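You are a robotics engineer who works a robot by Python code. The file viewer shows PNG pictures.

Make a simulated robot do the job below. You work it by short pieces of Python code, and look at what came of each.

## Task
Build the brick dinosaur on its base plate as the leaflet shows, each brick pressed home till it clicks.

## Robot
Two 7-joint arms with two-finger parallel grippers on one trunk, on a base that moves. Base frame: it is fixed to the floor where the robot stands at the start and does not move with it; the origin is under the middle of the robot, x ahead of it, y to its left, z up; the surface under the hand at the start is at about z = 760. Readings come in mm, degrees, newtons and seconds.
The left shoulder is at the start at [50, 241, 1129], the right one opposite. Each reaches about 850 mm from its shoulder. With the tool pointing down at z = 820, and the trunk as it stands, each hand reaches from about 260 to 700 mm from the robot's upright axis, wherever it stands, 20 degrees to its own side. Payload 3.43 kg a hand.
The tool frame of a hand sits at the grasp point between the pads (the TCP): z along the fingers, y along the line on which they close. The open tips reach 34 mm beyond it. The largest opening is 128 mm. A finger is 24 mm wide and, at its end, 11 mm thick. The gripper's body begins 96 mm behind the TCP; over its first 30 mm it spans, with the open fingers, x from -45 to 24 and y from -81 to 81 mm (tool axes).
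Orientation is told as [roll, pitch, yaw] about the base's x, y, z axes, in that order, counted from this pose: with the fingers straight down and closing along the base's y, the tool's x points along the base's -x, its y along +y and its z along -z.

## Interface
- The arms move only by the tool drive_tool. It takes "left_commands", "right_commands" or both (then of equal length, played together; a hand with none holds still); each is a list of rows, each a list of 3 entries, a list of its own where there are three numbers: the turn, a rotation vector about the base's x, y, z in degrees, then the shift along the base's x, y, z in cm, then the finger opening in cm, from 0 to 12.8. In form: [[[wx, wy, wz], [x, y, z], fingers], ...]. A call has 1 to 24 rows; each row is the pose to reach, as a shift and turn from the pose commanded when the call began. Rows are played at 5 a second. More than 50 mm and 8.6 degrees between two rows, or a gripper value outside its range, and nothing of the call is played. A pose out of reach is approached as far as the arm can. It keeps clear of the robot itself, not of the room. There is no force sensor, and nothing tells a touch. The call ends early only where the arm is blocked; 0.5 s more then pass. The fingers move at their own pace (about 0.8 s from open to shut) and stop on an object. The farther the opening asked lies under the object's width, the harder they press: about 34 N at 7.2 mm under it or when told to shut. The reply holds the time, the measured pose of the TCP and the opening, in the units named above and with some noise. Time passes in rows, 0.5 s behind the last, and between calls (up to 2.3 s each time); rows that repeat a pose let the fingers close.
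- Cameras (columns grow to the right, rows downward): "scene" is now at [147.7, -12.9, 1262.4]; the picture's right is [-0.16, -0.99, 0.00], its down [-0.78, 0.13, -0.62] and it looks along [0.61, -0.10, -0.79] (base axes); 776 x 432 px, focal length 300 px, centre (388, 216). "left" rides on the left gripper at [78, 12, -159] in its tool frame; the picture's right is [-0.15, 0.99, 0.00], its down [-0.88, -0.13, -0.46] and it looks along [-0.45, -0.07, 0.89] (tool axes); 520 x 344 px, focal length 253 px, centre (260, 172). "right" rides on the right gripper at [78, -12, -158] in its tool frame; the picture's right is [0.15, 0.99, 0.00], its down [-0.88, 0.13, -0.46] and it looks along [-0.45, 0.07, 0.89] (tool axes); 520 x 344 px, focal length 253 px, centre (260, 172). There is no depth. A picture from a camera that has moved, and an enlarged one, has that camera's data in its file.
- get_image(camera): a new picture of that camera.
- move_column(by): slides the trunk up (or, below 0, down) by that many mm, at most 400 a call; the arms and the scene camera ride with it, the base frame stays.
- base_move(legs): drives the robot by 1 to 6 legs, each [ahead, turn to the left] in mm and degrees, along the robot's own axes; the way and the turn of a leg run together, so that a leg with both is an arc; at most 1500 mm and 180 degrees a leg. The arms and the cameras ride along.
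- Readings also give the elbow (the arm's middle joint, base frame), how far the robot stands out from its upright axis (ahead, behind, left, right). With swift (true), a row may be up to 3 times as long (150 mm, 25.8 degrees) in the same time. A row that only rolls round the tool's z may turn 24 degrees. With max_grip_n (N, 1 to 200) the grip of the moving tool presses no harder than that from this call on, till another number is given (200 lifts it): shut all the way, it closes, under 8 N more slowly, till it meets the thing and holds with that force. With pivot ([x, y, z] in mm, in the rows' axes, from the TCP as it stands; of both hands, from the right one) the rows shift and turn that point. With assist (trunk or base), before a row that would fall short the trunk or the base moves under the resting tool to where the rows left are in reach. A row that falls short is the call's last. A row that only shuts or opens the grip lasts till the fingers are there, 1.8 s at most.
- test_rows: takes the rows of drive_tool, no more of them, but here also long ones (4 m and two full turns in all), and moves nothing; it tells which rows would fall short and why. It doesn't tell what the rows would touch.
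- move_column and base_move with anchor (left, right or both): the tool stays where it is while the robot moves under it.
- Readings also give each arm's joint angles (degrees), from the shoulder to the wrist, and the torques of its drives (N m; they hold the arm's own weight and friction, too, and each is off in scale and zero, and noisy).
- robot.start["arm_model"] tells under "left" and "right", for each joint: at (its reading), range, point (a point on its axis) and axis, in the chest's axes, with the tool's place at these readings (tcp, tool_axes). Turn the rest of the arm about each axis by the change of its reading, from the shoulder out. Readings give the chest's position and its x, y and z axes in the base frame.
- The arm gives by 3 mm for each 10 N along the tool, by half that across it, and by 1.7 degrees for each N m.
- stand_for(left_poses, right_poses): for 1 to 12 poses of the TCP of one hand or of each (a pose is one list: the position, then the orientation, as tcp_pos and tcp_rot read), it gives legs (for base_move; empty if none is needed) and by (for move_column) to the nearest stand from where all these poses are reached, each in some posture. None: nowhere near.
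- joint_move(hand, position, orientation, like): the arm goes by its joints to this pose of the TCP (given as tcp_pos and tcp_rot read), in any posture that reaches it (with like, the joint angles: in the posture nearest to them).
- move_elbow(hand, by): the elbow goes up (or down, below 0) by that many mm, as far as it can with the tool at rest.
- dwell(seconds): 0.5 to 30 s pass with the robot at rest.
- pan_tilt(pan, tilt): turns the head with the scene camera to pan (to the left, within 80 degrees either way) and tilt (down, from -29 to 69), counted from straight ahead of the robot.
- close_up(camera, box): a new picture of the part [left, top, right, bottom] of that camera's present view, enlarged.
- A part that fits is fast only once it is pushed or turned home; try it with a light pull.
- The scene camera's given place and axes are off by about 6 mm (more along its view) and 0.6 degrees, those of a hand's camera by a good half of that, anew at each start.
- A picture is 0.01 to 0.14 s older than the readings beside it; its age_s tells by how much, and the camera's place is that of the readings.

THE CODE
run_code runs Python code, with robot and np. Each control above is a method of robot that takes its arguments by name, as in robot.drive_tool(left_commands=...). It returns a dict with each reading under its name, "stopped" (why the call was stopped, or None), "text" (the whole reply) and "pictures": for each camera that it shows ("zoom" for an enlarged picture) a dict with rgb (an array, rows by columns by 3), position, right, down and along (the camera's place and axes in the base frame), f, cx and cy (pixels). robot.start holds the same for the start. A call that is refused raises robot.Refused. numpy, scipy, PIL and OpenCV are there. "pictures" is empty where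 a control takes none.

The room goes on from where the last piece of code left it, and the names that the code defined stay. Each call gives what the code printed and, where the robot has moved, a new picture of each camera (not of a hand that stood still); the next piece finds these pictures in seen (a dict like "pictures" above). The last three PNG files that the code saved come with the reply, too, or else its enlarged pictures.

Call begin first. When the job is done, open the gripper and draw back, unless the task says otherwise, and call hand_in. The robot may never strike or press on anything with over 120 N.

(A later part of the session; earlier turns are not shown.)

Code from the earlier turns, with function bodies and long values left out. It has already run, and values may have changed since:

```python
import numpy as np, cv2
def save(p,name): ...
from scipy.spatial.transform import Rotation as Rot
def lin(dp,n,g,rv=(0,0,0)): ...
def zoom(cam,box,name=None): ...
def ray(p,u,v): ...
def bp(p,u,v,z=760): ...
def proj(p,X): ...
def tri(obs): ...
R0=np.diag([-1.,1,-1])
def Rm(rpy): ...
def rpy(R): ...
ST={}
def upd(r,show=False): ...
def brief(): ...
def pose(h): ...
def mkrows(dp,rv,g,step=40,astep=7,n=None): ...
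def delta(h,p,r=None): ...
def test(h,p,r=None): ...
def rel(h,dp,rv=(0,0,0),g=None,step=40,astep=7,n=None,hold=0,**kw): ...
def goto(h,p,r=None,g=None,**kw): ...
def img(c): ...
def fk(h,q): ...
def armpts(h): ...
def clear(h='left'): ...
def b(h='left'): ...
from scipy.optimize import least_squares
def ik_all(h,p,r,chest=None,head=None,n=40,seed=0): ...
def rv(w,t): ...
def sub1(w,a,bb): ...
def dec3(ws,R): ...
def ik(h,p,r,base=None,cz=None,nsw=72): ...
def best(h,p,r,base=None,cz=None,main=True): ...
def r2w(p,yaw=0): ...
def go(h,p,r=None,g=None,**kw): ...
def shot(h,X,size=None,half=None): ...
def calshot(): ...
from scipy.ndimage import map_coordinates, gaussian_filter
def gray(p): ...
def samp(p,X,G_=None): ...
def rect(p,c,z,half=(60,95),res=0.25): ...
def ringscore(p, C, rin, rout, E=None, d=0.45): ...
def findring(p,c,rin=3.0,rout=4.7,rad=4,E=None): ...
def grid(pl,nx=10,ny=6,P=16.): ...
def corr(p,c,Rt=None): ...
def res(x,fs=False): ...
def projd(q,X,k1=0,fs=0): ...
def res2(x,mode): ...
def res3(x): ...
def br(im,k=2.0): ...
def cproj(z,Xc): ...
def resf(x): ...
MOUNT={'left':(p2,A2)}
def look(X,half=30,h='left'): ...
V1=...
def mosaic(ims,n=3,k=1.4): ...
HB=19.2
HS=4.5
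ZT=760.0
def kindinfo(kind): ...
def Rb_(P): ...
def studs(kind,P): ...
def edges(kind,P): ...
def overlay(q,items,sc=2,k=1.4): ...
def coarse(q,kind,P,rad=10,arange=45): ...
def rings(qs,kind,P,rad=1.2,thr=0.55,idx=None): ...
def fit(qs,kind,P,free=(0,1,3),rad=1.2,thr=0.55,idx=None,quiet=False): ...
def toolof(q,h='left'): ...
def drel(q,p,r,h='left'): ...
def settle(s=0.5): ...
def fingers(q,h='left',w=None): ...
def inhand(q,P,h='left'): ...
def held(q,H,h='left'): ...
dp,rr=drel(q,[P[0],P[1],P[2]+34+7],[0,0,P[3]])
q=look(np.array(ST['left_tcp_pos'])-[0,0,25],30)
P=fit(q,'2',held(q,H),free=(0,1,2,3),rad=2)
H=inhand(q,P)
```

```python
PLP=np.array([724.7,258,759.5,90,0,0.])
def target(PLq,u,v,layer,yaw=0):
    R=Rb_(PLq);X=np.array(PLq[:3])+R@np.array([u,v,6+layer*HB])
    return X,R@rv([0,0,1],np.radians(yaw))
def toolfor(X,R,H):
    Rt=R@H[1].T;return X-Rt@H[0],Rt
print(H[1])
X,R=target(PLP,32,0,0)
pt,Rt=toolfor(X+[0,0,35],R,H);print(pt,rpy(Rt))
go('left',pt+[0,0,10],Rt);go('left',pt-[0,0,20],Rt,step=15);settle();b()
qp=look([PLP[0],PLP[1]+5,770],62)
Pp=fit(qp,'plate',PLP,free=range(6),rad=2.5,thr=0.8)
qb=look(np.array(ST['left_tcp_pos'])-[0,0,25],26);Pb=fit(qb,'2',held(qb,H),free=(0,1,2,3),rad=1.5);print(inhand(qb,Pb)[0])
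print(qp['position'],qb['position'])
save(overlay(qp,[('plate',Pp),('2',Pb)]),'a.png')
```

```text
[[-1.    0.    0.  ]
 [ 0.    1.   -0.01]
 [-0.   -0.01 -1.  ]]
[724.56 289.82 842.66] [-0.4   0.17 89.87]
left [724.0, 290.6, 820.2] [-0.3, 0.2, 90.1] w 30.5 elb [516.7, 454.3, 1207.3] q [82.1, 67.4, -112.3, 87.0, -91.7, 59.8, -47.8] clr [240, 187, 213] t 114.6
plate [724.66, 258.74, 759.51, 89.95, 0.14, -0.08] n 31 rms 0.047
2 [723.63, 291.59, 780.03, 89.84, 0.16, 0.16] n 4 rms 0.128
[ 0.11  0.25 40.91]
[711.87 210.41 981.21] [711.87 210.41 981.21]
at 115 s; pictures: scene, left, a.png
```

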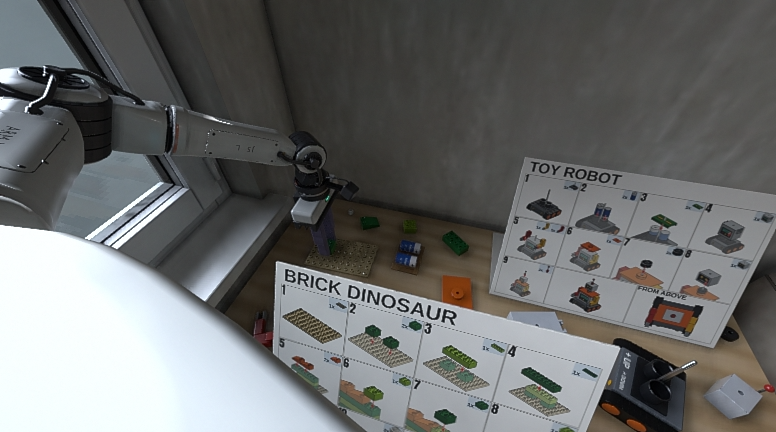

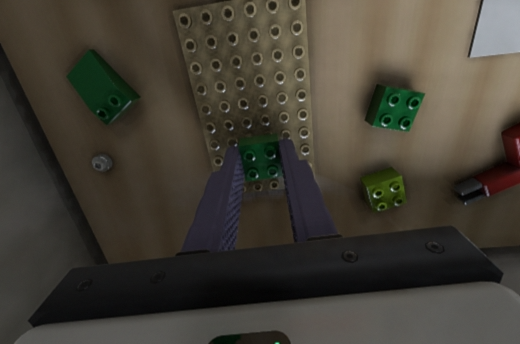

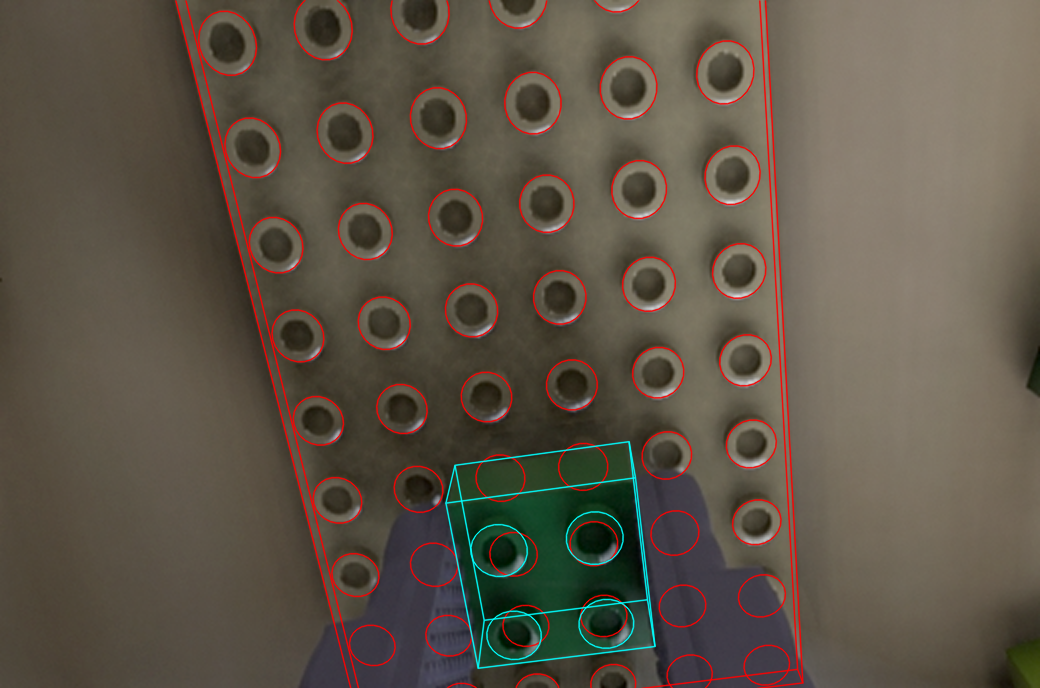

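```python
ob=rings([qb],'2',Pb)
S_=studs('2',Pb)
for q_,i,uv,s_ in ob: print(i,uv,uv-proj(qb,S_[i])[0],s_)
im=cv2.resize(br(qb['rgb'],1.8),None,fx=3,fy=3,interpolation=cv2.INTER_CUBIC)
for q_,i,uv,s_ in ob:
    c=bp(qb,*uv,S_[0,2]);th=np.linspace(0,6.283,13)
    for r_ in(2.85,4.7):
        for p_ in proj(qb,c+r_*np.c_[np.cos(th),np.sin(th),0*th]): cv2.circle(im,tuple(np.round(p_*3-.5).astype(int)),2,(255,0,0),-1)
save(im[150:950,350:1250],'a.png')
```

```text
0 [208.08 187.68] [ 0.62 -0.4 ] 1.3322662504478209
1 [315.75 172.23] [-0.41 -1.72] 1.3138901475109783
2 [224.93 285.09] [0.46 0.68] 1.3400663851754624
3 [328.3  272.06] [-1.07  0.74] 1.2385122699844826
at 115 s; pictures: a.png
```

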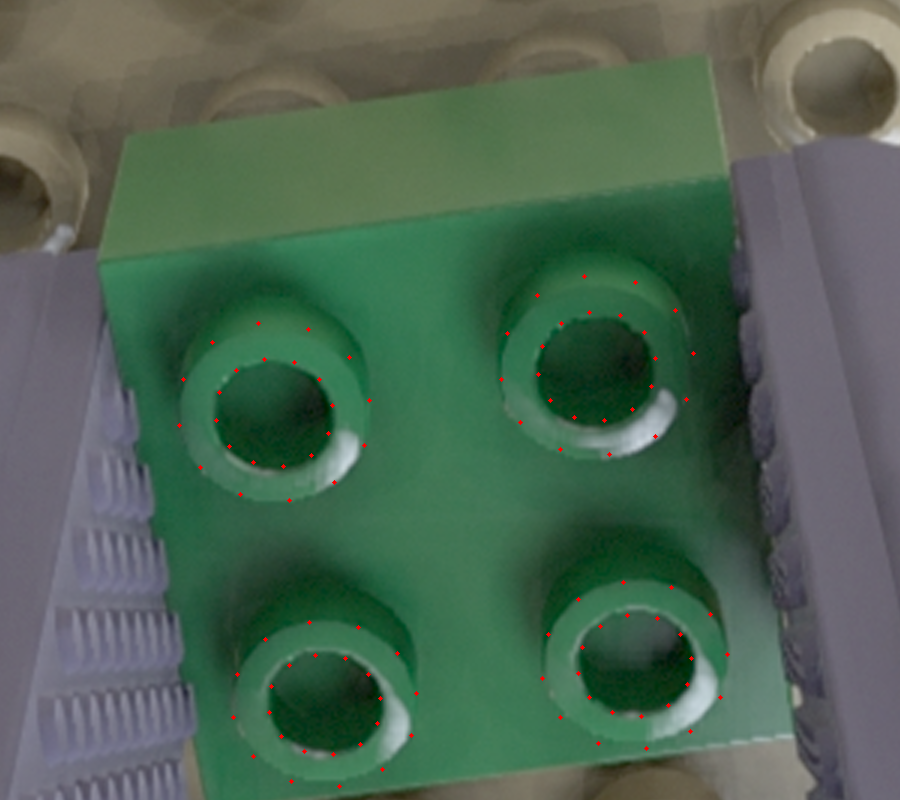

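```python
def refine(q,c,r0=2.85):
    c=np.array(c,float);th=np.linspace(0,2*np.pi,60,endpoint=False);U=np.c_[np.cos(th),np.sin(th),0*th]
    if 'gl' not in q: q['gl']=gaussian_filter(q['rgb'].astype(float).sum(2)/3,0.6)
    for it,wd in enumerate((0.7,0.45)):
        rs=np.arange(r0-wd,r0+wd+.01,0.04)
        V=samp(q,c+rs[None,:,None]*U[:,None],q['gl'])
        if np.isnan(V).any(): return None,None
        D=np.gradient(V,axis=1);D=gaussian_filter(D,(0,1.5));j=np.argmax(D,1);ok=(j>0)&(j<len(rs)-1)
        if ok.sum()<20: return None,None
        rr_=rs[j][ok];Uo=U[ok]
        s_=least_squares(lambda x: x[2]+Uo[:,:2]@x[:2]-rr_,[0,0,r0],loss='soft_l1',f_scale=0.05)
        c[:2]+=s_.x[:2];r0=s_.x[2]
    return c,r0
def rings(qs,kind,P,rad=1.2,thr=0.55,idx=None):
    ob=[]
    for q in qs:
        for i,X in enumerate(studs(kind,P)):
            if idx is not None and i not in idx: continue
            uv=proj(q,X)[0]
            if not(0<uv[0]<q['rgb'].shape[1] and 0<uv[1]<q['rgb'].shape[0]): continue
            c,s_=findring(q,X,2.85,4.6,rad)
            if c is not None and s_>thr and np.linalg.norm(c-X)<rad+.3:
                c2,r_=refine(q,c)
                if c2 is not None and np.linalg.norm(c2-c)<0.6: ob.append((q,i,proj(q,c2)[0],r_))
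    return ob
Pb=fit(qb,'2',Pb,free=(0,1,2,3));print(inhand(qb,Pb)[0],[round(o[3],2) for o in rings([qb],'2',Pb)])
P_=fit(q,'2',P,free=(0,1,2,3));print(inhand(q,P_)[0])
fit(qb,'2',Pb,free=range(6));fit(q,'2',P_,free=range(6))
Pp=fit(qp,'plate',Pp,free=range(6),thr=0.8)
```

```text
2 [723.77, 292.48, 778.18, 90.14, 0.16, 0.16] n 4 rms 0.034
[-0.8   0.12 42.76] [np.float64(2.96), np.float64(2.94), np.float64(2.98), np.float64(3.02)]
2 [832.13, 319.27, 799.23, 19.14, -0.01, -0.07] n 4 rms 0.047
[-1.04  0.03 43.46]
2 [723.76, 293.12, 777.62, 90.17, 0.26, -0.77] n 4 rms 0.012
2 [833.0, 319.77, 798.38, 19.3, 0.6, -1.51] n 4 rms 0.005
plate [724.65, 258.68, 759.68, 89.95, 0.22, -0.11] n 31 rms 0.043
at 115 s; pictures: none, as the robot has not moved
```

```python
JOB=dict(kind='2',u=32,v=0,layer=0,yaw=0)
def refit_held(qb,kind,H,freez=False,quiet=True):
    P0=held(qb,H)
    Pb=fit(qb,kind,P0,free=(0,1,2,3) if freez else (0,1,3),rad=1.5,quiet=quiet)
    return Pb,inhand(qb,Pb)
def platefit(qs,quiet=True):
    global PLP
    P=fit(qs,'plate',np.r_[PLP[:4],0,0],free=range(6),rad=3,thr=0.8,quiet=quiet)
    return P
def measure(show=False):
    global H,qp,qb,Pp,Pb
    settle()
    qp=look([PLP[0],PLP[1]+5,770],62);Pp=platefit(qp)
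    p0,R_=toolof(qp)
    qb=look(p0+R_@H[0]+[0,0,20],JOB.get('half',26));Pb,H=refit_held(qb,JOB['kind'],H)
    X,R=target(Pp,JOB['u'],JOB['v'],JOB['layer'],JOB['yaw'])
    e=np.array(Pb[:3])-X;er=Rot.from_matrix(Rb_(Pb)@R.T).as_rotvec(degrees=True)
    print('err xyz',e,'rot',er,'H',H[0],'tcp',ST['left_tcp_pos'])
    return e,er
def align(hover,n=4,tol=0.25,atol=0.35):
    for i in range(n+1):
        e,er=measure();d=np.array([0,0,hover])-e
        if i==n or (np.abs(d[:2]).max()<tol and abs(d[2])<0.7 and abs(er[2])<atol and np.abs(er[:2]).max()<0.8): break
        rr=-er*np.array([abs(er[0])>0.4,abs(er[1])>0.4,1])
        piv=toolof(qb)[1]@H[0]
        rel('left',d-np.cross(np.radians(rr),piv),rr,step=5)
    return e,er
H=(np.array([-0.75,0.1,42.6]),inhand(qb,Pb)[1])
e,er=align(7.0)
save(overlay(qp,[('plate',Pp),('2',Pb)]),'a.png')
```

```text
err xyz [-0.92  1.73 12.63] rot [-0.33 -0.01  0.19] H [-0.7   0.12 42.6 ] tcp [724.0, 290.6, 820.3]
err xyz [-0.43  0.14  7.42] rot [-0.26  0.02  0.23] H [-0.69  0.12 42.6 ] tcp [724.3, 290.1, 815.2]
err xyz [-0.43  0.14  6.33] rot [-0.34 -0.08 -0.3 ] H [-0.69  0.12 42.6 ] tcp [724.8, 289.7, 815.2]
err xyz [-0.39  0.11  7.4 ] rot [-0.24 -0.07  0.24] H [-0.69  0.11 42.6 ] tcp [725.0, 289.4, 815.2]
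err xyz [0.45 0.3  7.28] rot [-0.32 -0.11 -0.25] H [-0.69  0.12 42.6 ] tcp [724.3, 290.1, 815.5]
at 119 s; pictures: scene, left, a.png
```

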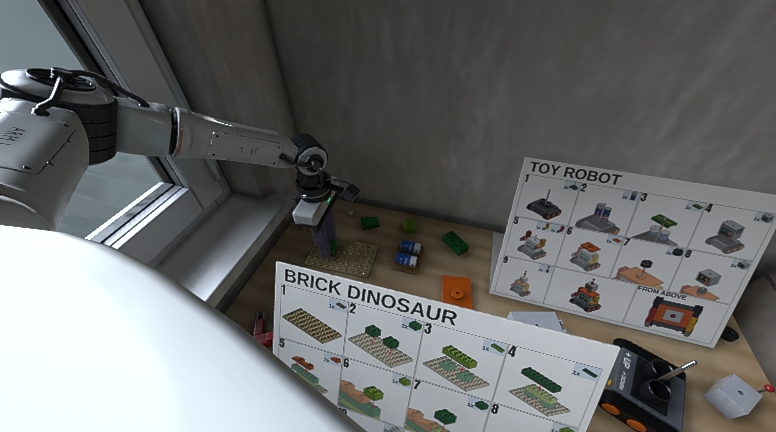

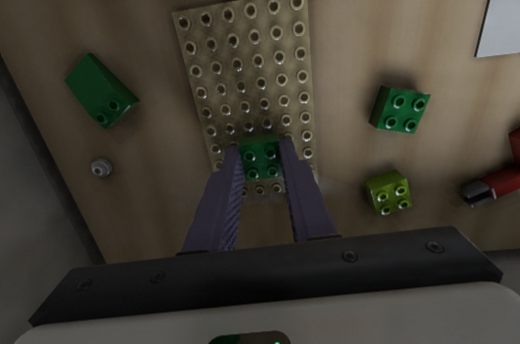

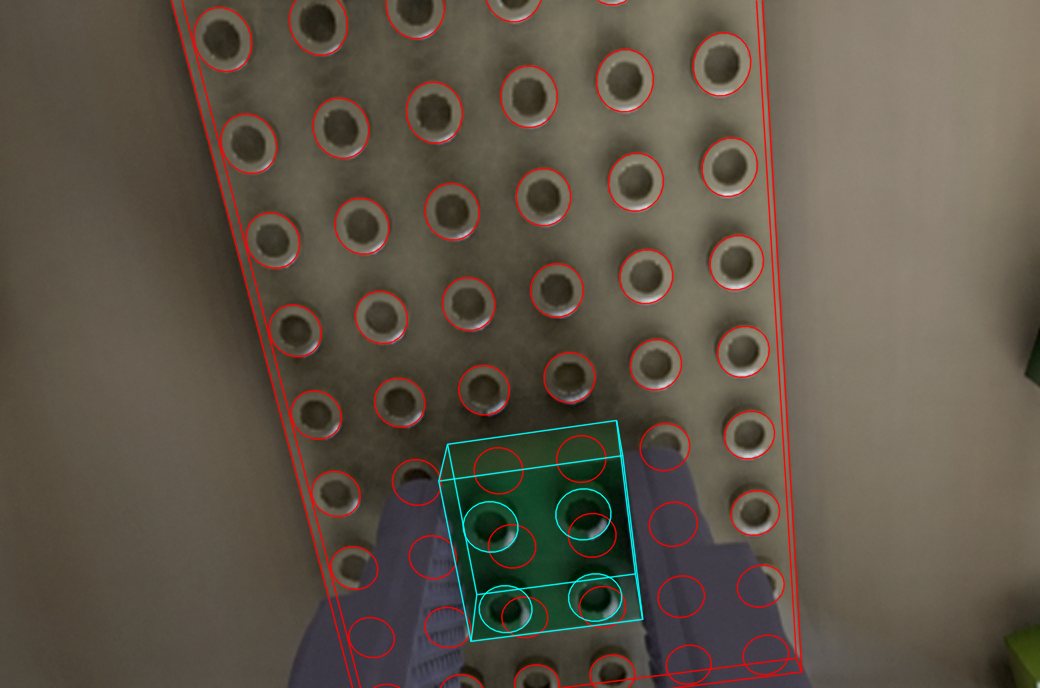

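```python
def jac(h):
    q0=np.array(ST[h+'_joint angles'],float);A=np.array(ST['chest axes']).T;P0,R0_=fk(h,q0);J=np.zeros((6,7))
    for i in range(7):
        q1=q0.copy();q1[i]+=0.1;P1,R1=fk(h,q1)
        J[:3,i]=A@(P1[7]-P0[7])/1000/np.radians(.1);J[3:,i]=A@Rot.from_matrix(R1@R0_.T).as_rotvec()/np.radians(.1)
    return J
def tau(h='left'): return np.array(ST[h+'_joint torques'],float)
def force(t0,h='left'):
    return -np.linalg.lstsq(jac(h)[:3].T,tau(h)-t0,rcond=None)[0]
T0=tau();cz=e[2];print(T0)
for dz in(3,2.5,2.5,2.5):
    d=np.array([-e[0]*0.6,-e[1]*0.6,-dz]) if e[2]>4.6 else np.array([0,0,-dz])
    rel('left',d,step=2);cz-=dz;e,er=measure();print('  cmd z',round(cz,1),'F',force(T0),tau())
save(overlay(qb,[('2',Pb)]),'a.png')
```

```text
[10.8   1.35  4.35 -0.16  0.05 -0.09  0.02]
err xyz [ 0.64 -0.86  4.51] rot [-0.23 -0.12 -0.31] H [-0.69  0.12 42.6 ] tcp [725.3, 287.9, 812.3]
  cmd z 4.3 F [ 1.25 -2.36 -0.49] [ 9.95  2.94  3.71 -0.44  0.01  0.02 -0.03]
err xyz [ 0.66 -0.77  4.39] rot [-0.34  0.01 -0.22] H [-0.69  0.12 42.6 ] tcp [725.3, 288.1, 812.3]
  cmd z 1.8 F [ 0.59 -1.73  4.41] [ 8.46  2.34  2.65 -0.36 -0.19 -0.04 -0.05]
err xyz [ 0.65 -0.68  4.36] rot [ 0.08  0.12 -0.22] H [-0.72  0.15 42.6 ] tcp [725.5, 287.8, 812.2]
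  cmd z -0.7 F [-1.57  0.5   9.42] [ 7.64  1.    2.59 -0.24 -0.06 -0.7   0.03]
err xyz [ 0.66 -0.68  4.34] rot [ 0.08  0.22 -0.16] H [-0.71  0.16 42.6 ] tcp [725.6, 287.9, 812.2]
  cmd z -3.2 F [-3.36  0.04 12.84] [ 6.9   1.26  2.08 -0.71 -0.33 -1.23 -0.02]
at 124 s; pictures: scene, left, a.png
```

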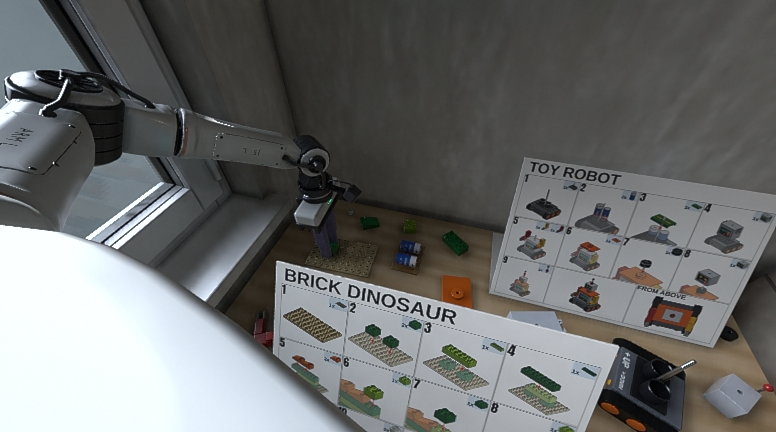

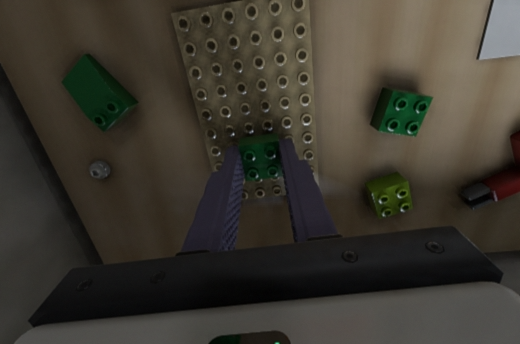

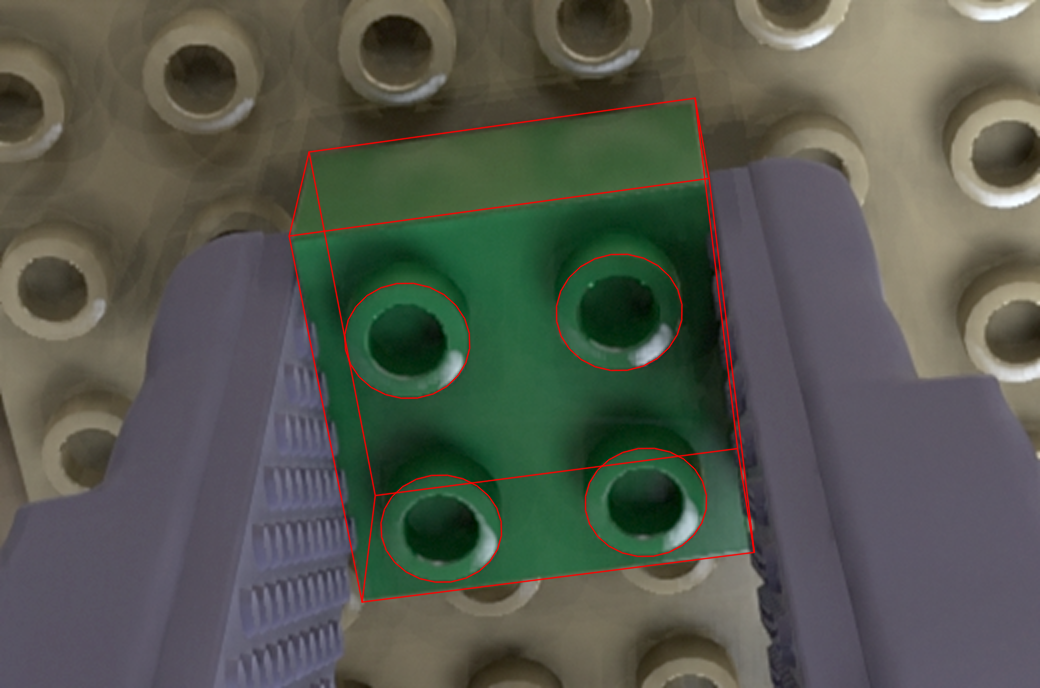

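```python
rel('left',[0,0,6],step=2);cz+=6;e,er=measure();print('  cmd z',round(cz,1),'F',force(T0))
for i in range(4):
    if np.abs(e[:2]).max()<0.2: break
    rel('left',[-e[0]*0.7,-e[1]*0.7,0]);e,er=measure();print('  cmd z',round(cz,1),'F',force(T0))
```

```text
err xyz [ 0.67 -0.69  4.42] rot [-0.01 -0.02 -0.13] H [-0.7   0.12 42.6 ] tcp [726.6, 289.1, 811.5]
  cmd z 2.8 F [ 1.41 -0.48  1.35]
err xyz [ 0.68 -0.73  4.39] rot [-0.1  -0.16 -0.23] H [-0.69  0.12 42.6 ] tcp [726.1, 289.2, 811.6]
  cmd z 2.8 F [ 2.08 -1.3   2.55]
err xyz [ 0.63 -0.72  4.34] rot [-0.16 -0.03 -0.2 ] H [-0.7   0.12 42.6 ] tcp [726.1, 289.2, 811.6]
  cmd z 2.8 F [ 2.35 -1.24  2.43]
err xyz [-0.06 -0.14  3.34] rot [-0.19  0.08  0.  ] H [-0.7   0.12 42.6 ] tcp [723.6, 289.8, 812.3]
  cmd z 2.8 F [ 1.62 -1.48  1.15]
at 128 s; pictures: scene, 333_zoom.png, 337_zoom.png, 339_zoom.png
```

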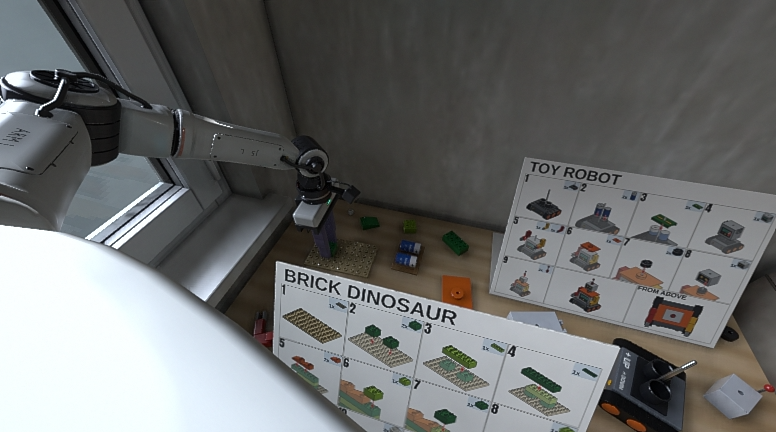

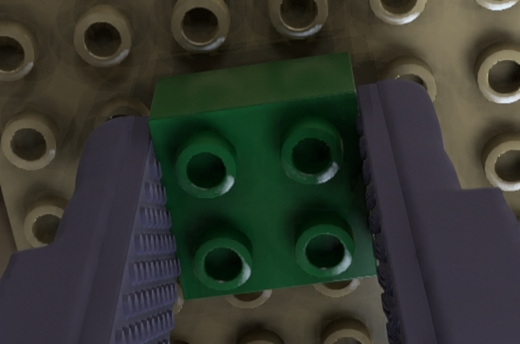

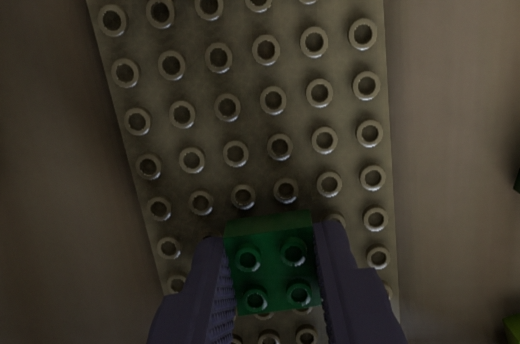

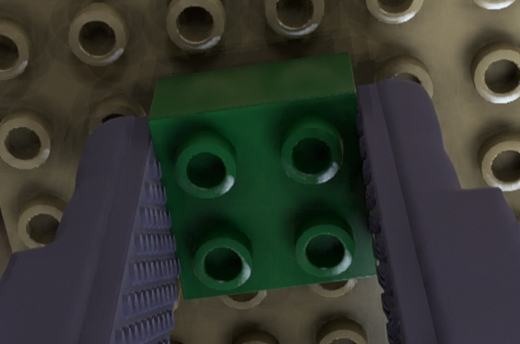

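```python
for i in range(6):
    rel('left',[0,0,-2.5],step=2);cz-=2.5;e,er=measure();print('  cmd z',round(cz,1),'F',force(T0))
    if e[2]<0.3: break
save(overlay(qb,[('2',Pb)]),'a.png')
```

```text
err xyz [-0.08 -0.1   3.12] rot [-0.26  0.22 -0.05] H [-0.7   0.15 42.6 ] tcp [723.7, 289.9, 812.0]
  cmd z 0.3 F [-0.77 -1.6   6.8 ]
err xyz [-0.03 -0.11  0.95] rot [-0.22  0.17 -0.06] H [-0.7   0.15 42.6 ] tcp [725.5, 289.8, 809.6]
  cmd z -2.2 F [-1.59 -1.33  7.83]
err xyz [-0.05 -0.12  0.01] rot [-0.43 -0.02  0.03] H [-0.7   0.14 42.6 ] tcp [725.4, 287.7, 807.4]
  cmd z -4.7 F [-0.5  -0.84  9.67]
at 131 s; pictures: scene, left, a.png
```

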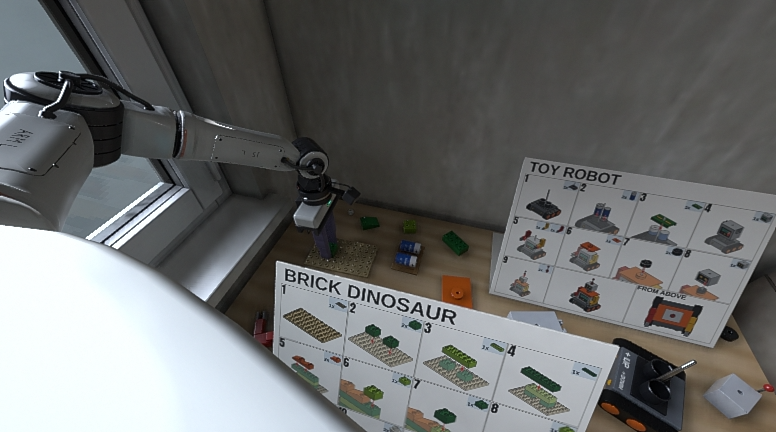

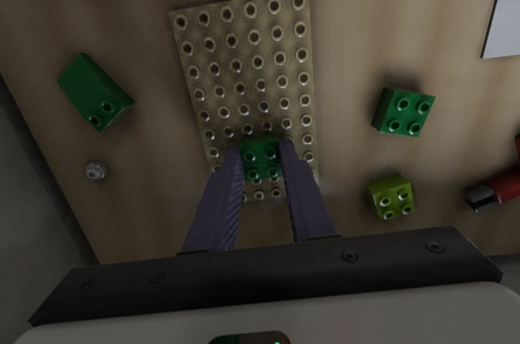

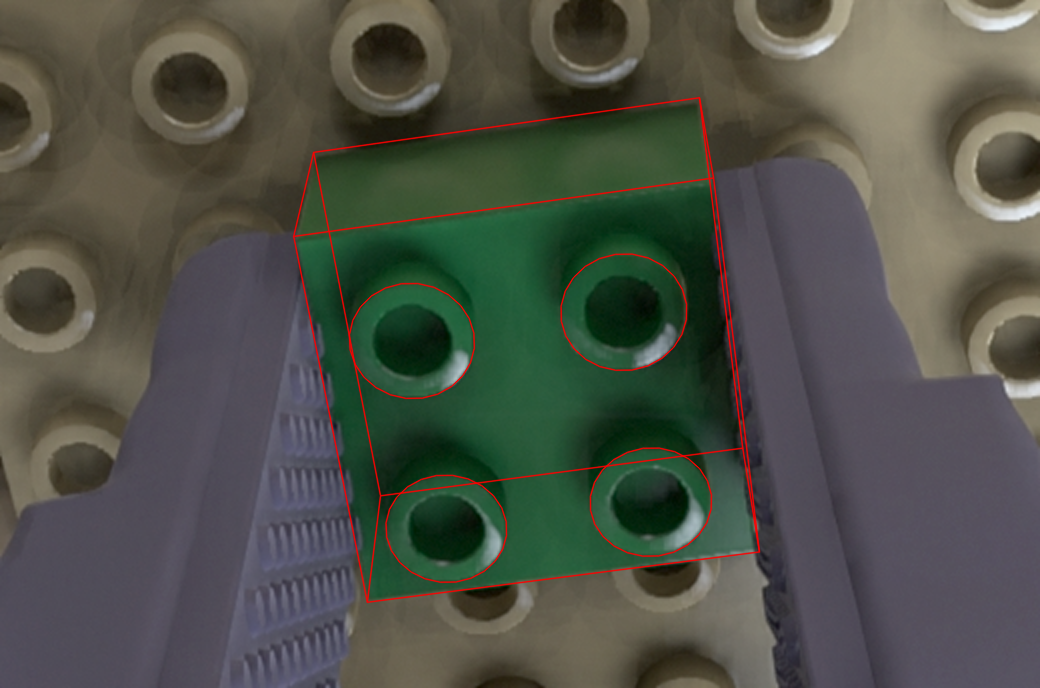

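```python
for dz in(-3,-3,7,3.7,1.5):
    rel('left',[0,0,dz],step=2);cz+=dz;e,er=measure();print('  cmd z',round(cz,1),'F',force(T0),'plate',Pp)
save(overlay(qb,[('2',Pb)]),'a.png')
```

```text
err xyz [-0.05 -0.12  0.03] rot [-0.36 -0.01 -0.03] H [-0.71  0.14 42.6 ] tcp [725.4, 287.7, 807.4]
  cmd z -7.7 F [-1.72  0.99 14.09] plate [725.38 257.9  760.24  89.8    0.11  -0.24]
err xyz [-0.05 -0.08  0.03] rot [-0.3  -0.05 -0.02] H [-0.73  0.15 42.6 ] tcp [725.5, 287.6, 807.4]
  cmd z -10.7 F [-3.65  2.51 22.77] plate [725.39 257.89 760.22  89.8    0.16  -0.24]
err xyz [-0.05 -0.05  0.14] rot [-0.08 -0.06  0.  ] H [-0.73  0.14 42.6 ] tcp [725.5, 287.6, 807.4]
  cmd z -3.7 F [-1.24  0.52  9.83] plate [725.5  257.82 760.23  89.8    0.18  -0.01]
err xyz [-0.06 -0.05  0.23] rot [-0.05  0.08 -0.  ] H [-0.73  0.13 42.6 ] tcp [723.7, 289.6, 808.8]
  cmd z -0.0 F [ 0.41 -0.81  1.96] plate [725.23 258.61 760.14  89.77   0.04   0.02]
err xyz [-0.06 -0.07  0.03] rot [-0.31 -0.02  0.01] H [-0.73  0.13 42.6 ] tcp [724.9, 289.5, 808.6]
  cmd z 1.5 F [ 0.28 -0.59 -0.72] plate [725.28 257.87 760.3   89.78   0.17  -0.24]
at 137 s; pictures: scene, a.png
```

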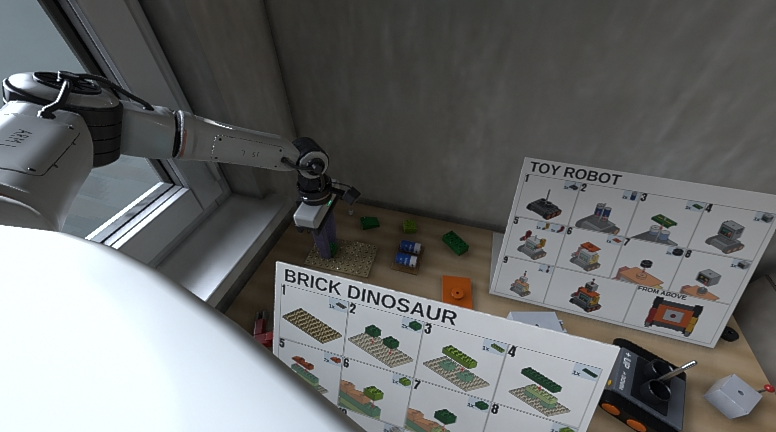

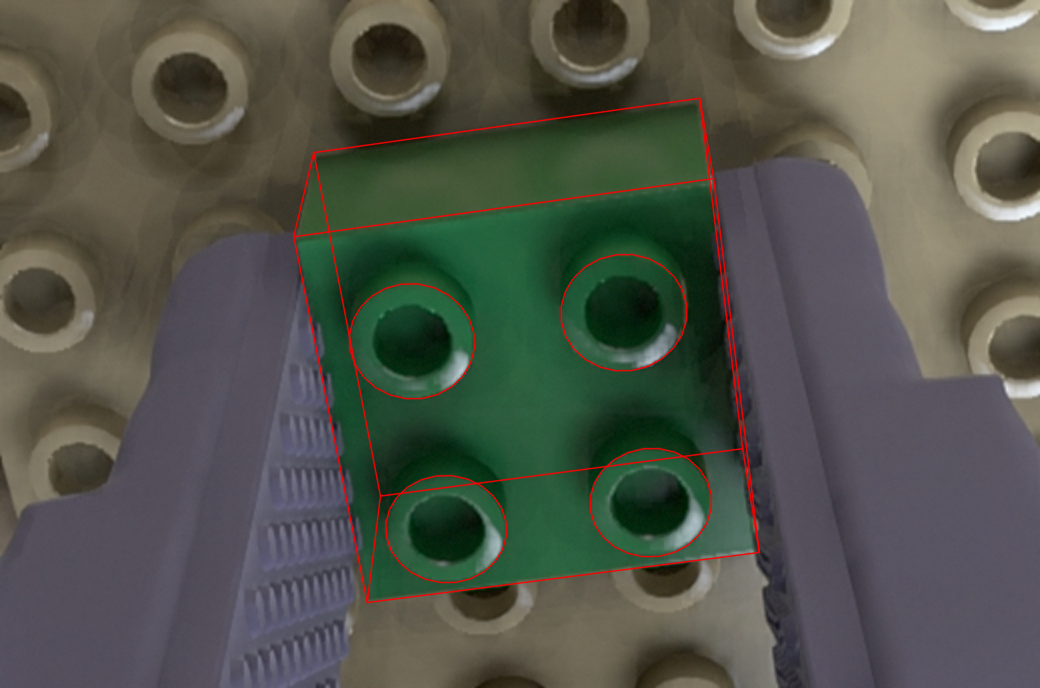

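```python
for dz in(1.5,-2.5):
    rel('left',[0,0,dz],step=2);cz+=dz;e,er=measure();print('  cmd z',round(cz,1),'F',force(T0),'plate',Pp)
rel('left',[0,0,0],g=4.6,hold=1)
rel('left',[0,0,45],step=15);settle()
qp=look([PLP[0],PLP[1]+10,775],62);Pp=platefit(qp,False)
def model(Pp,u,layer,yaw=0,v=0):
    X,R=target(Pp,u,v,layer,yaw);e=Rot.from_matrix(R).as_euler('xyz',degrees=True);return np.r_[X,e[2],e[0],e[1]]
save(overlay(qp,[('plate',Pp),('2',model(Pp,32,0))]),'a.png');b()
```

```text
err xyz [-0.04 -0.06  0.14] rot [-0.11 -0.06  0.03] H [-0.73  0.13 42.6 ] tcp [726.2, 289.3, 809.6]
  cmd z 3.0 F [ 1.   -0.5  -1.73] plate [726.77 258.11 760.79  89.76   0.3   -0.07]
err xyz [-0.07 -0.06  0.14] rot [-0.15  0.02  0.01] H [-0.73  0.13 42.6 ] tcp [725.7, 288.7, 809.3]
  cmd z 0.5 F [ 0.98 -1.36 -0.8 ] plate [724.92 258.19 758.91  89.81   0.09  -0.13]
plate [724.61, 258.54, 758.15, 89.83, 0.09, -0.11] n 36 rms 0.062
left [723.7, 289.8, 850.7] [-0.3, 0.1, 89.7] w 45.2 elb [508.7, 462.9, 1211.2] q [84.4, 69.5, -109.4, 89.7, -92.1, 65.1, -47.8] clr [248, 197, 213] t 142.0
at 142 s; pictures: scene, left, a.png
```

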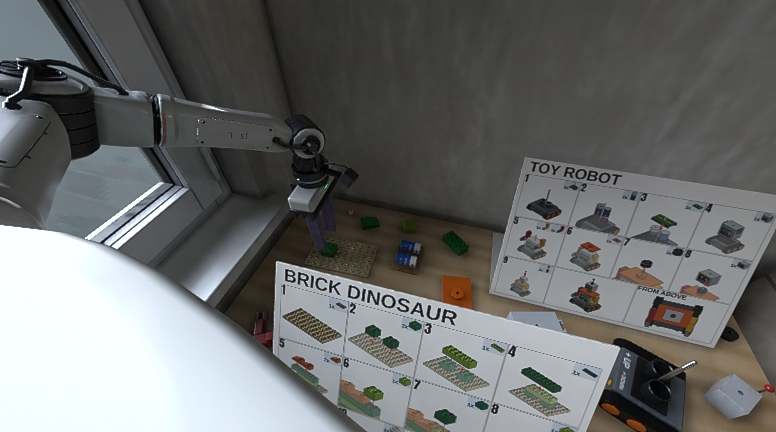

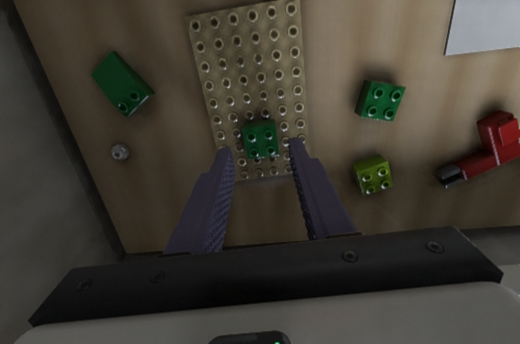

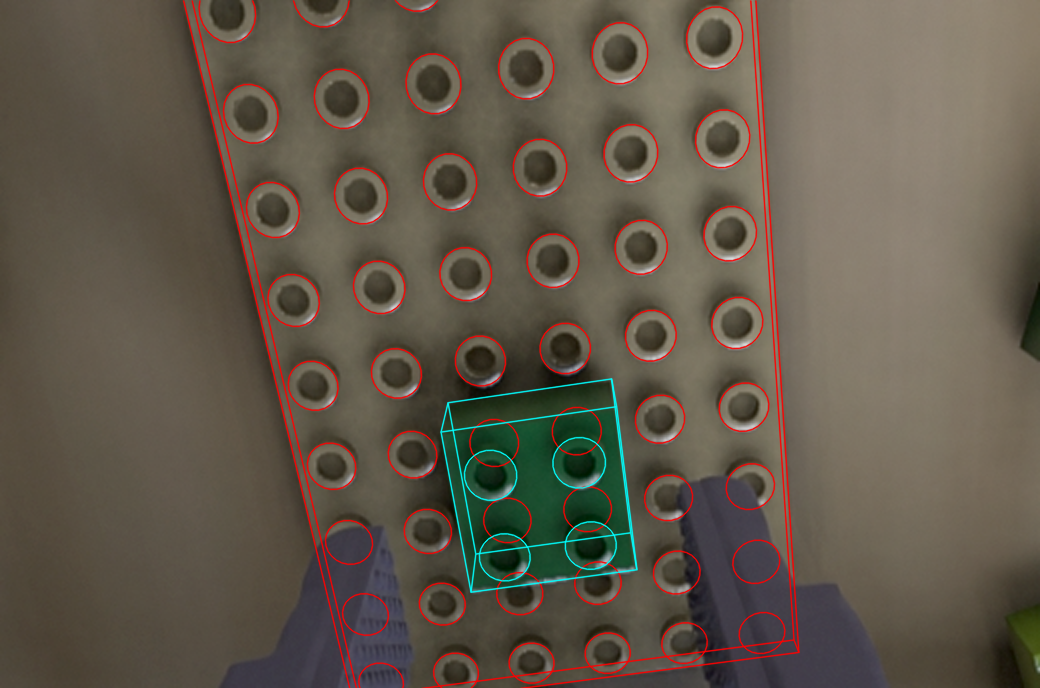

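```python
def opts(p,r,base=None,cz=None,h='left'):
    o=[a for a in ik(h,p,r,base,cz) if a[0][2]<0 and a[0][0]>20 and a[0][1]<89 and a[0][5]>0]
    o.sort(key=lambda a:-a[1][2])
    print(p,r,base)
    for a in o[::max(1,len(o)//4)]: print('   ',np.round(a[0]),np.round(a[1]),round(a[2]),round(a[3]))
opts([612.7,271.5,801],[0,0,163])
opts([612.7,271.5,801],[0,0,163],[154,33,0])
opts([612.7,271.5,801],[0,0,163],[60,0,0])
opts([614,352,801],[0,0,190],[60,0,0])
opts([614,352,801],[0,0,190],[60,33,10])
opts([421,353,801],[0,0,60],[0,0,0])
opts([421,353,801],[0,0,60],[0,33,10])
print(fit(V1['ln'],'2',coarse(V1['ln'],'2',[614,352,760,0])[0],free=(0,1,2,3)))
```

```text
[612.7, 271.5, 801] [0, 0, 163] None
    [ 103.   68. -147.  111. -103.   47.   49.] [ 508.  461. 1245.] 0 100
    [  96.   71. -137.  111. -105.   51.   48.] [ 498.  471. 1230.] 10 100
    [  86.   74. -124.  111. -107.   55.   46.] [ 487.  480. 1214.] 23 100
    [  72.   76. -108.  111. -109.   59.   45.] [ 477.  487. 1197.] 39 99
    [  55.   77.  -88.  111. -111.   63.   43.] [ 466.  492. 1180.] 52 98
    [  38.   76.  -69.  111. -113.   67.   42.] [ 455.  495. 1162.] 48 97
    [  25.   74.  -53.  111. -115.   71.   40.] [ 444.  496. 1145.] 44 96
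[612.7, 271.5, 801] [0, 0, 163] [154, 33, 0]
    [ 100.   29. -145.   92.  -79.   40.   36.] [ 478.  417. 1263.] 2 98
    [  88.   39. -124.   92.  -93.   55.   37.] [ 453.  458. 1210.] 23 96
    [  70.   45.  -98.   92. -106.   69.   35.] [ 424.  478. 1148.] 46 93
    [  51.   43.  -70.   92. -118.   83.   29.] [ 394.  472. 1083.] 32 86
    [  35.   36.  -46.   92. -132.   95.   21.] [ 366.  443. 1025.] 20 77
[612.7, 271.5, 801] [0, 0, 163] [60, 0, 0]
    [  94.   23. -144.   64.  -56.   47.    8.] [ 400.  353. 1233.] 3 83
    [  83.   32. -117.   64.  -81.   60.   14.] [ 380.  389. 1186.] 30 80
    [  68.   35.  -88.   64. -102.   73.   14.] [ 357.  400. 1129.] 42 74
    [  53.   31.  -58.   64. -122.   85.    9.] [ 337.  385. 1073.] 30 63
    [  43.   22.  -32.   64. -144.   95.   -1.] [ 322.  345. 1027.] 20 49
[614, 352, 801] [0, 0, 190] [60, 0, 0]
    [  92.   31. -142.   59.  -55.   49.   24.] [ 382.  391. 1224.] 5 133
    [  81.   39. -114.   59.  -80.   61.   29.] [ 359.  421. 1180.] 33 134
    [  65.   40.  -82.   59. -102.   73.   29.] [ 337.  427. 1127.] 42 131
    [  51.   36.  -51.   59. -123.   85.   24.] [ 321.  409. 1075.] 30 124
    [  43.   26.  -25.   59. -144.   94.   16.] [ 314.  370. 1033.] 20 112
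[614, 352, 801] [0, 0, 190] [60, 33, 10]
    [  87.   11. -142.   42.  -47.   55.   19.] [ 361.  376. 1197.] 5 127
    [  78.   17. -112.   42.  -78.   65.   25.] [ 345.  401. 1161.] 35 128
    [  68.   18.  -81.   42. -106.   76.   24.] [ 329.  404. 1117.] 39 125
    [  58.   14.  -50.   42. -133.   85.   19.] [ 318.  383. 1077.] 30 117
    [  52.    5.  -21.   42. -161.   91.   10.] [ 314.  344. 1051.] 3 104
[421, 353, 801] [0, 0, 60] [0, 0, 0]
    [ 100.   52. -143.   97.  -89.   45.  -78.] [ 248.  479. 1248.] 4 143
    [  85.   60. -120.   97.  -98.   57.  -79.] [ 219.  500. 1205.] 27 143
    [  63.   63.  -90.   97. -106.   68.  -82.] [ 192.  507. 1156.] 47 143
    [  40.   60.  -60.   97. -115.   78.  -86.] [ 168.  500. 1105.] 37 143
    [  25.   53.  -38.   97. -124.   88.  -92.] [ 149.  480. 1056.] 27 143
[421, 353, 801] [0, 0, 60] [0, 33, 10]
    [  99.   30. -144.   89.  -77.   42.  -80.] [ 253.  467. 1259.] 3 143
    [  87.   39. -123.   89.  -92.   56.  -78.] [ 223.  502. 1207.] 24 143
    [  70.   44.  -97.   89. -105.   70.  -81.] [ 192.  515. 1145.] 45 143
    [  51.   42.  -69.   89. -118.   83.  -86.] [ 165.  503. 1083.] 32 143
    [  36.   35.  -46.   89. -132.   95.  -94.] [ 144.  470. 1025.] 20 143
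2 [614.69, 350.96, 758.26, 14.54, 0.0, 0.0] n 4 rms 0.024
[614.69 350.96 758.26  14.54   0.     0.  ]
at 142 s; pictures: none, as the robot has not moved
```

```python
go('left',[700,240,960],[0,0,135],g=5.4);b()
r=upd(robot.base_move(legs=[[0,20]],anchor='left'));print(r['text'][:300]);brief();print(clear())
upd(robot.pan_tilt(pan=18,tilt=47))
```

```text
left [702.1, 242.2, 963.8] [-0.2, 0.0, 135.1] w 54.6 elb [509.6, 466.1, 1242.7] q [97.7, 71.0, -105.2, 102.6, -89.5, 81.8, 7.9] clr [259, 228, 186] t 143.8
t: 147.5
left_tcp_pos: [703.0, 239.2, 962.8]
left_tcp_rot: [0.0, -0.3, 134.9]
left_grip_width: 54.6
left_joint angles: [94.3, 35.8, -103.0, 79.8, -84.6, 80.6, -0.4]
left_joint torques: [15.49, 0.24, 5.0, -0.13, -0.04, -0.16, 0.07]
left_elbow: [478.8, 430.8, 1248.9]
right_tcp_pos: [478.0, -308.3, 115
left [703.0, 239.2, 962.8] [0.0, -0.3, 134.9] w 54.6 elb [478.8, 430.8, 1248.9] q [94.3, 35.8, -103.0, 79.8, -84.6, 80.6, -0.4]
right [478.0, -308.3, 1150.9] [-0.2, 0.0, -1.6] w 128.1 elb [266.9, -504.0, 1304.8] q [136.8, 74.1, -110.3, 121.2, -66.5, 105.0, -132.2]
t 147.5 base [153.9, 33.7, -1.5] chest [155.0, 35.7, 1233.1] out [612.0, 280.0, 476.0, 600.0]
[280, 225, 188]
at 149 s; pictures: scene, right, left
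```

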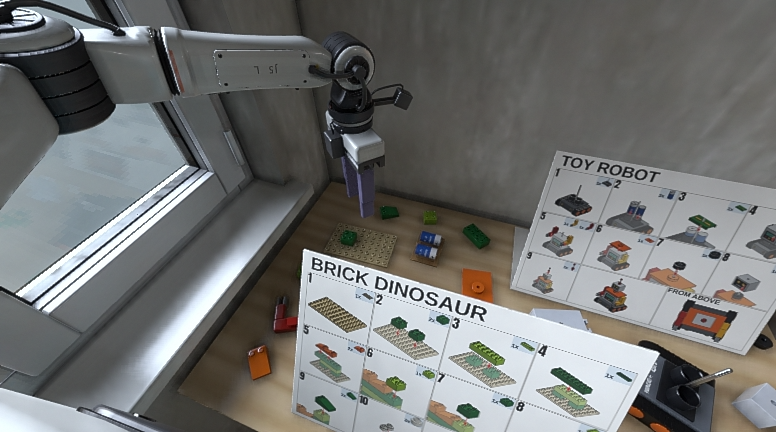

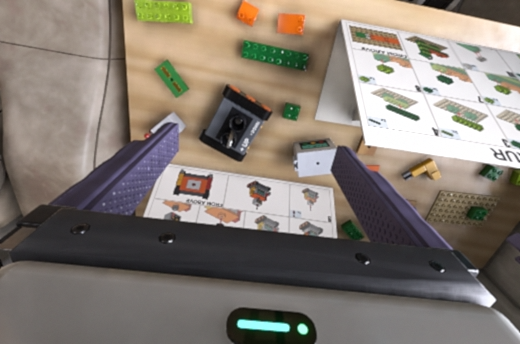

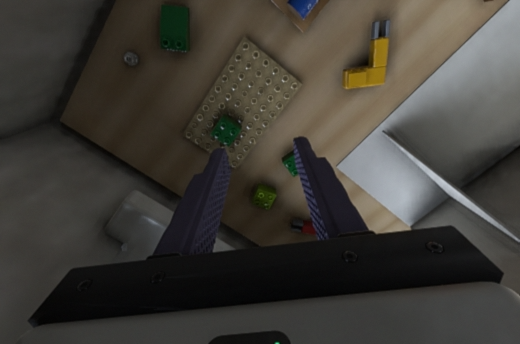

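```python
go('left',[640,280,900],[0,0,163]);b()
go('left',[612.7,271.5,835],[0,0,163],step=20);settle();b()
q=look([612.7,271.5,778],34);P,s_=coarse(q,'2',[612.7,271.5,760,163],rad=6,arange=10);P=fit(q,'2',P,free=(0,1,2,3))
print(drel(q,[P[0],P[1],P[2]+42],[0,0,P[3]]))
save(overlay(q,[('2',P)]),'a.png')
```

```text
left [639.7, 280.0, 901.9] [-0.2, 0.1, 163.0] w 54.6 elb [438.5, 488.3, 1227.8] q [90.0, 48.1, -107.0, 96.3, -92.2, 73.2, 33.3] clr [303, 166, 128] t 150.1
left [614.7, 271.8, 834.6] [0.4, -0.4, 163.0] w 54.6 elb [438.6, 479.9, 1197.6] q [83.5, 46.8, -111.0, 96.9, -97.8, 65.1, 37.1] clr [288, 110, 104] t 151.9
2 [610.63, 270.82, 758.48, 163.02, 0.0, 0.0] n 4 rms 0.013
(array([ -2.74,  -0.78, -33.58]), array([ 0.19, -0.35,  0.09]))
at 152 s; pictures: scene, left, a.png
```

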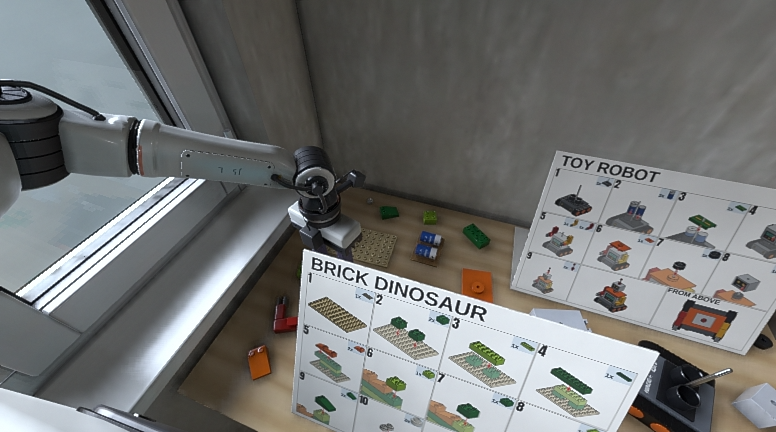

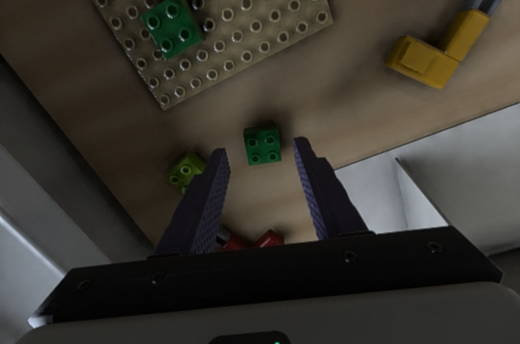

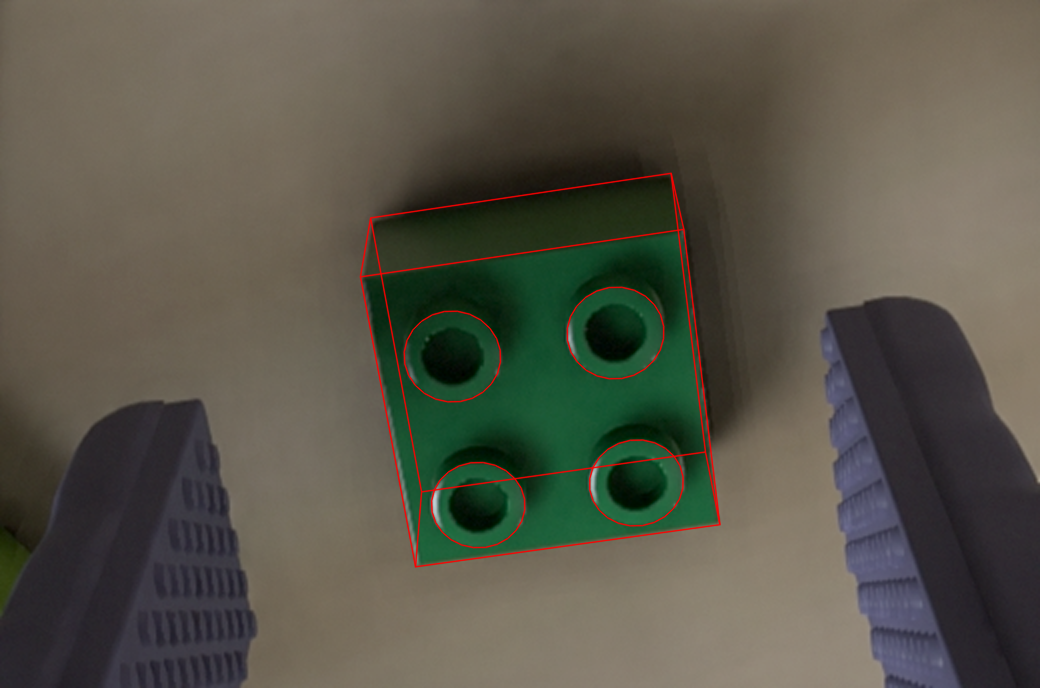

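```python
def grip(kind,P,q,off=(0,0),tip=8,yawadd=0,half=30,gw=2.2,lift=40,freez=True):
    """descend on the brick (P seen in q), grip, lift; sets H"""
    global H,qg
    fr=(0,1,2,3) if freez else (0,1,3)
    for it in range(2):
        c=np.array(P[:3])+Rb_(P)@np.array([off[0],off[1],34+tip])
        dp,rr=drel(q,c,[0,0,P[3]+yawadd])
        if it and np.abs(dp).max()<0.9: break
        rel('left',dp,rr,step=8);settle()
        q=look([P[0],P[1],P[2]+18],half);P=fit(q,kind,P,free=fr,rad=3);print(' open, in hand',inhand(q,P)[0])
    rel('left',[0,0,0],g=gw,hold=2);settle();print('w',ST['left_grip_width'])
    q=look([P[0],P[1],P[2]+18],half);P=fit(q,kind,P,free=fr,rad=3);H=inhand(q,P);print(' gripped',H[0])
    rel('left',[0,0,lift],step=15);settle()
    p0,R_=pose('left');q=look(p0+R_@H[0]+[0,0,18],half);P1=fit(q,kind,held(q,H),free=fr,rad=2);print(' lifted',inhand(q,P1)[0])
    if freez: H=((H[0]+inhand(q,P1)[0])/2,inhand(q,P1)[1])
    qg=q;return P1
P=grip('2',P,q,lift=50)
JOB=dict(kind='2',u=-32,v=0,layer=0,yaw=0)
X,R=target(PLP,-32,0,0);pt,Rt=toolfor(X,R,H)
go('left',[690,240,860],[0,0,130]);b()
go('left',pt+[0,0,50],Rt);go('left',pt+[0,0,16],Rt,step=12);b()
e,er=align(7.0,n=2,tol=0.4)
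save(overlay(qp,[('plate',Pp),('2',Pb)]),'a.png')
```

```text
2 [610.25, 271.41, 759.78, 163.05, 0.0, 0.0] n 4 rms 0.032
 open, in hand [ 0.94 -1.56 42.27]
2 [612.08, 272.15, 758.25, 163.12, 0.0, 0.0] n 4 rms 0.025
 open, in hand [-1.23  1.25 42.17]
w 30.6
2 [612.44, 273.4, 757.84, 162.38, 0.0, 0.0] n 4 rms 0.051
 gripped [-1.26 -0.04 42.58]
2 [610.39, 273.15, 809.0, 162.33, 0.13, -0.16] n 4 rms 0.060
 lifted [-1.24 -0.07 42.51]
left [689.4, 239.5, 859.6] [0.0, -0.3, 130.3] w 30.8 elb [481.9, 423.3, 1200.8] q [85.9, 34.5, -108.2, 78.4, -89.3, 69.4, -3.7] clr [248, 157, 176] t 159.9
left [725.7, 225.2, 824.4] [0.0, 0.5, 90.7] w 30.8 elb [497.5, 386.4, 1171.4] q [80.1, 26.1, -105.9, 62.3, -88.3, 67.7, -50.6] clr [200, 143, 212] t 163.1
err xyz [ 0.88 -0.18 16.78] rot [-0.24  0.11  0.54] H [-1.27 -0.   42.54] tcp [725.6, 225.1, 824.6]
err xyz [-0.24 -0.05  7.02] rot [-0.2   0.03  0.08] H [-1.27 -0.01 42.54] tcp [724.1, 223.7, 814.0]
at 165 s; pictures: scene, left, a.png
```

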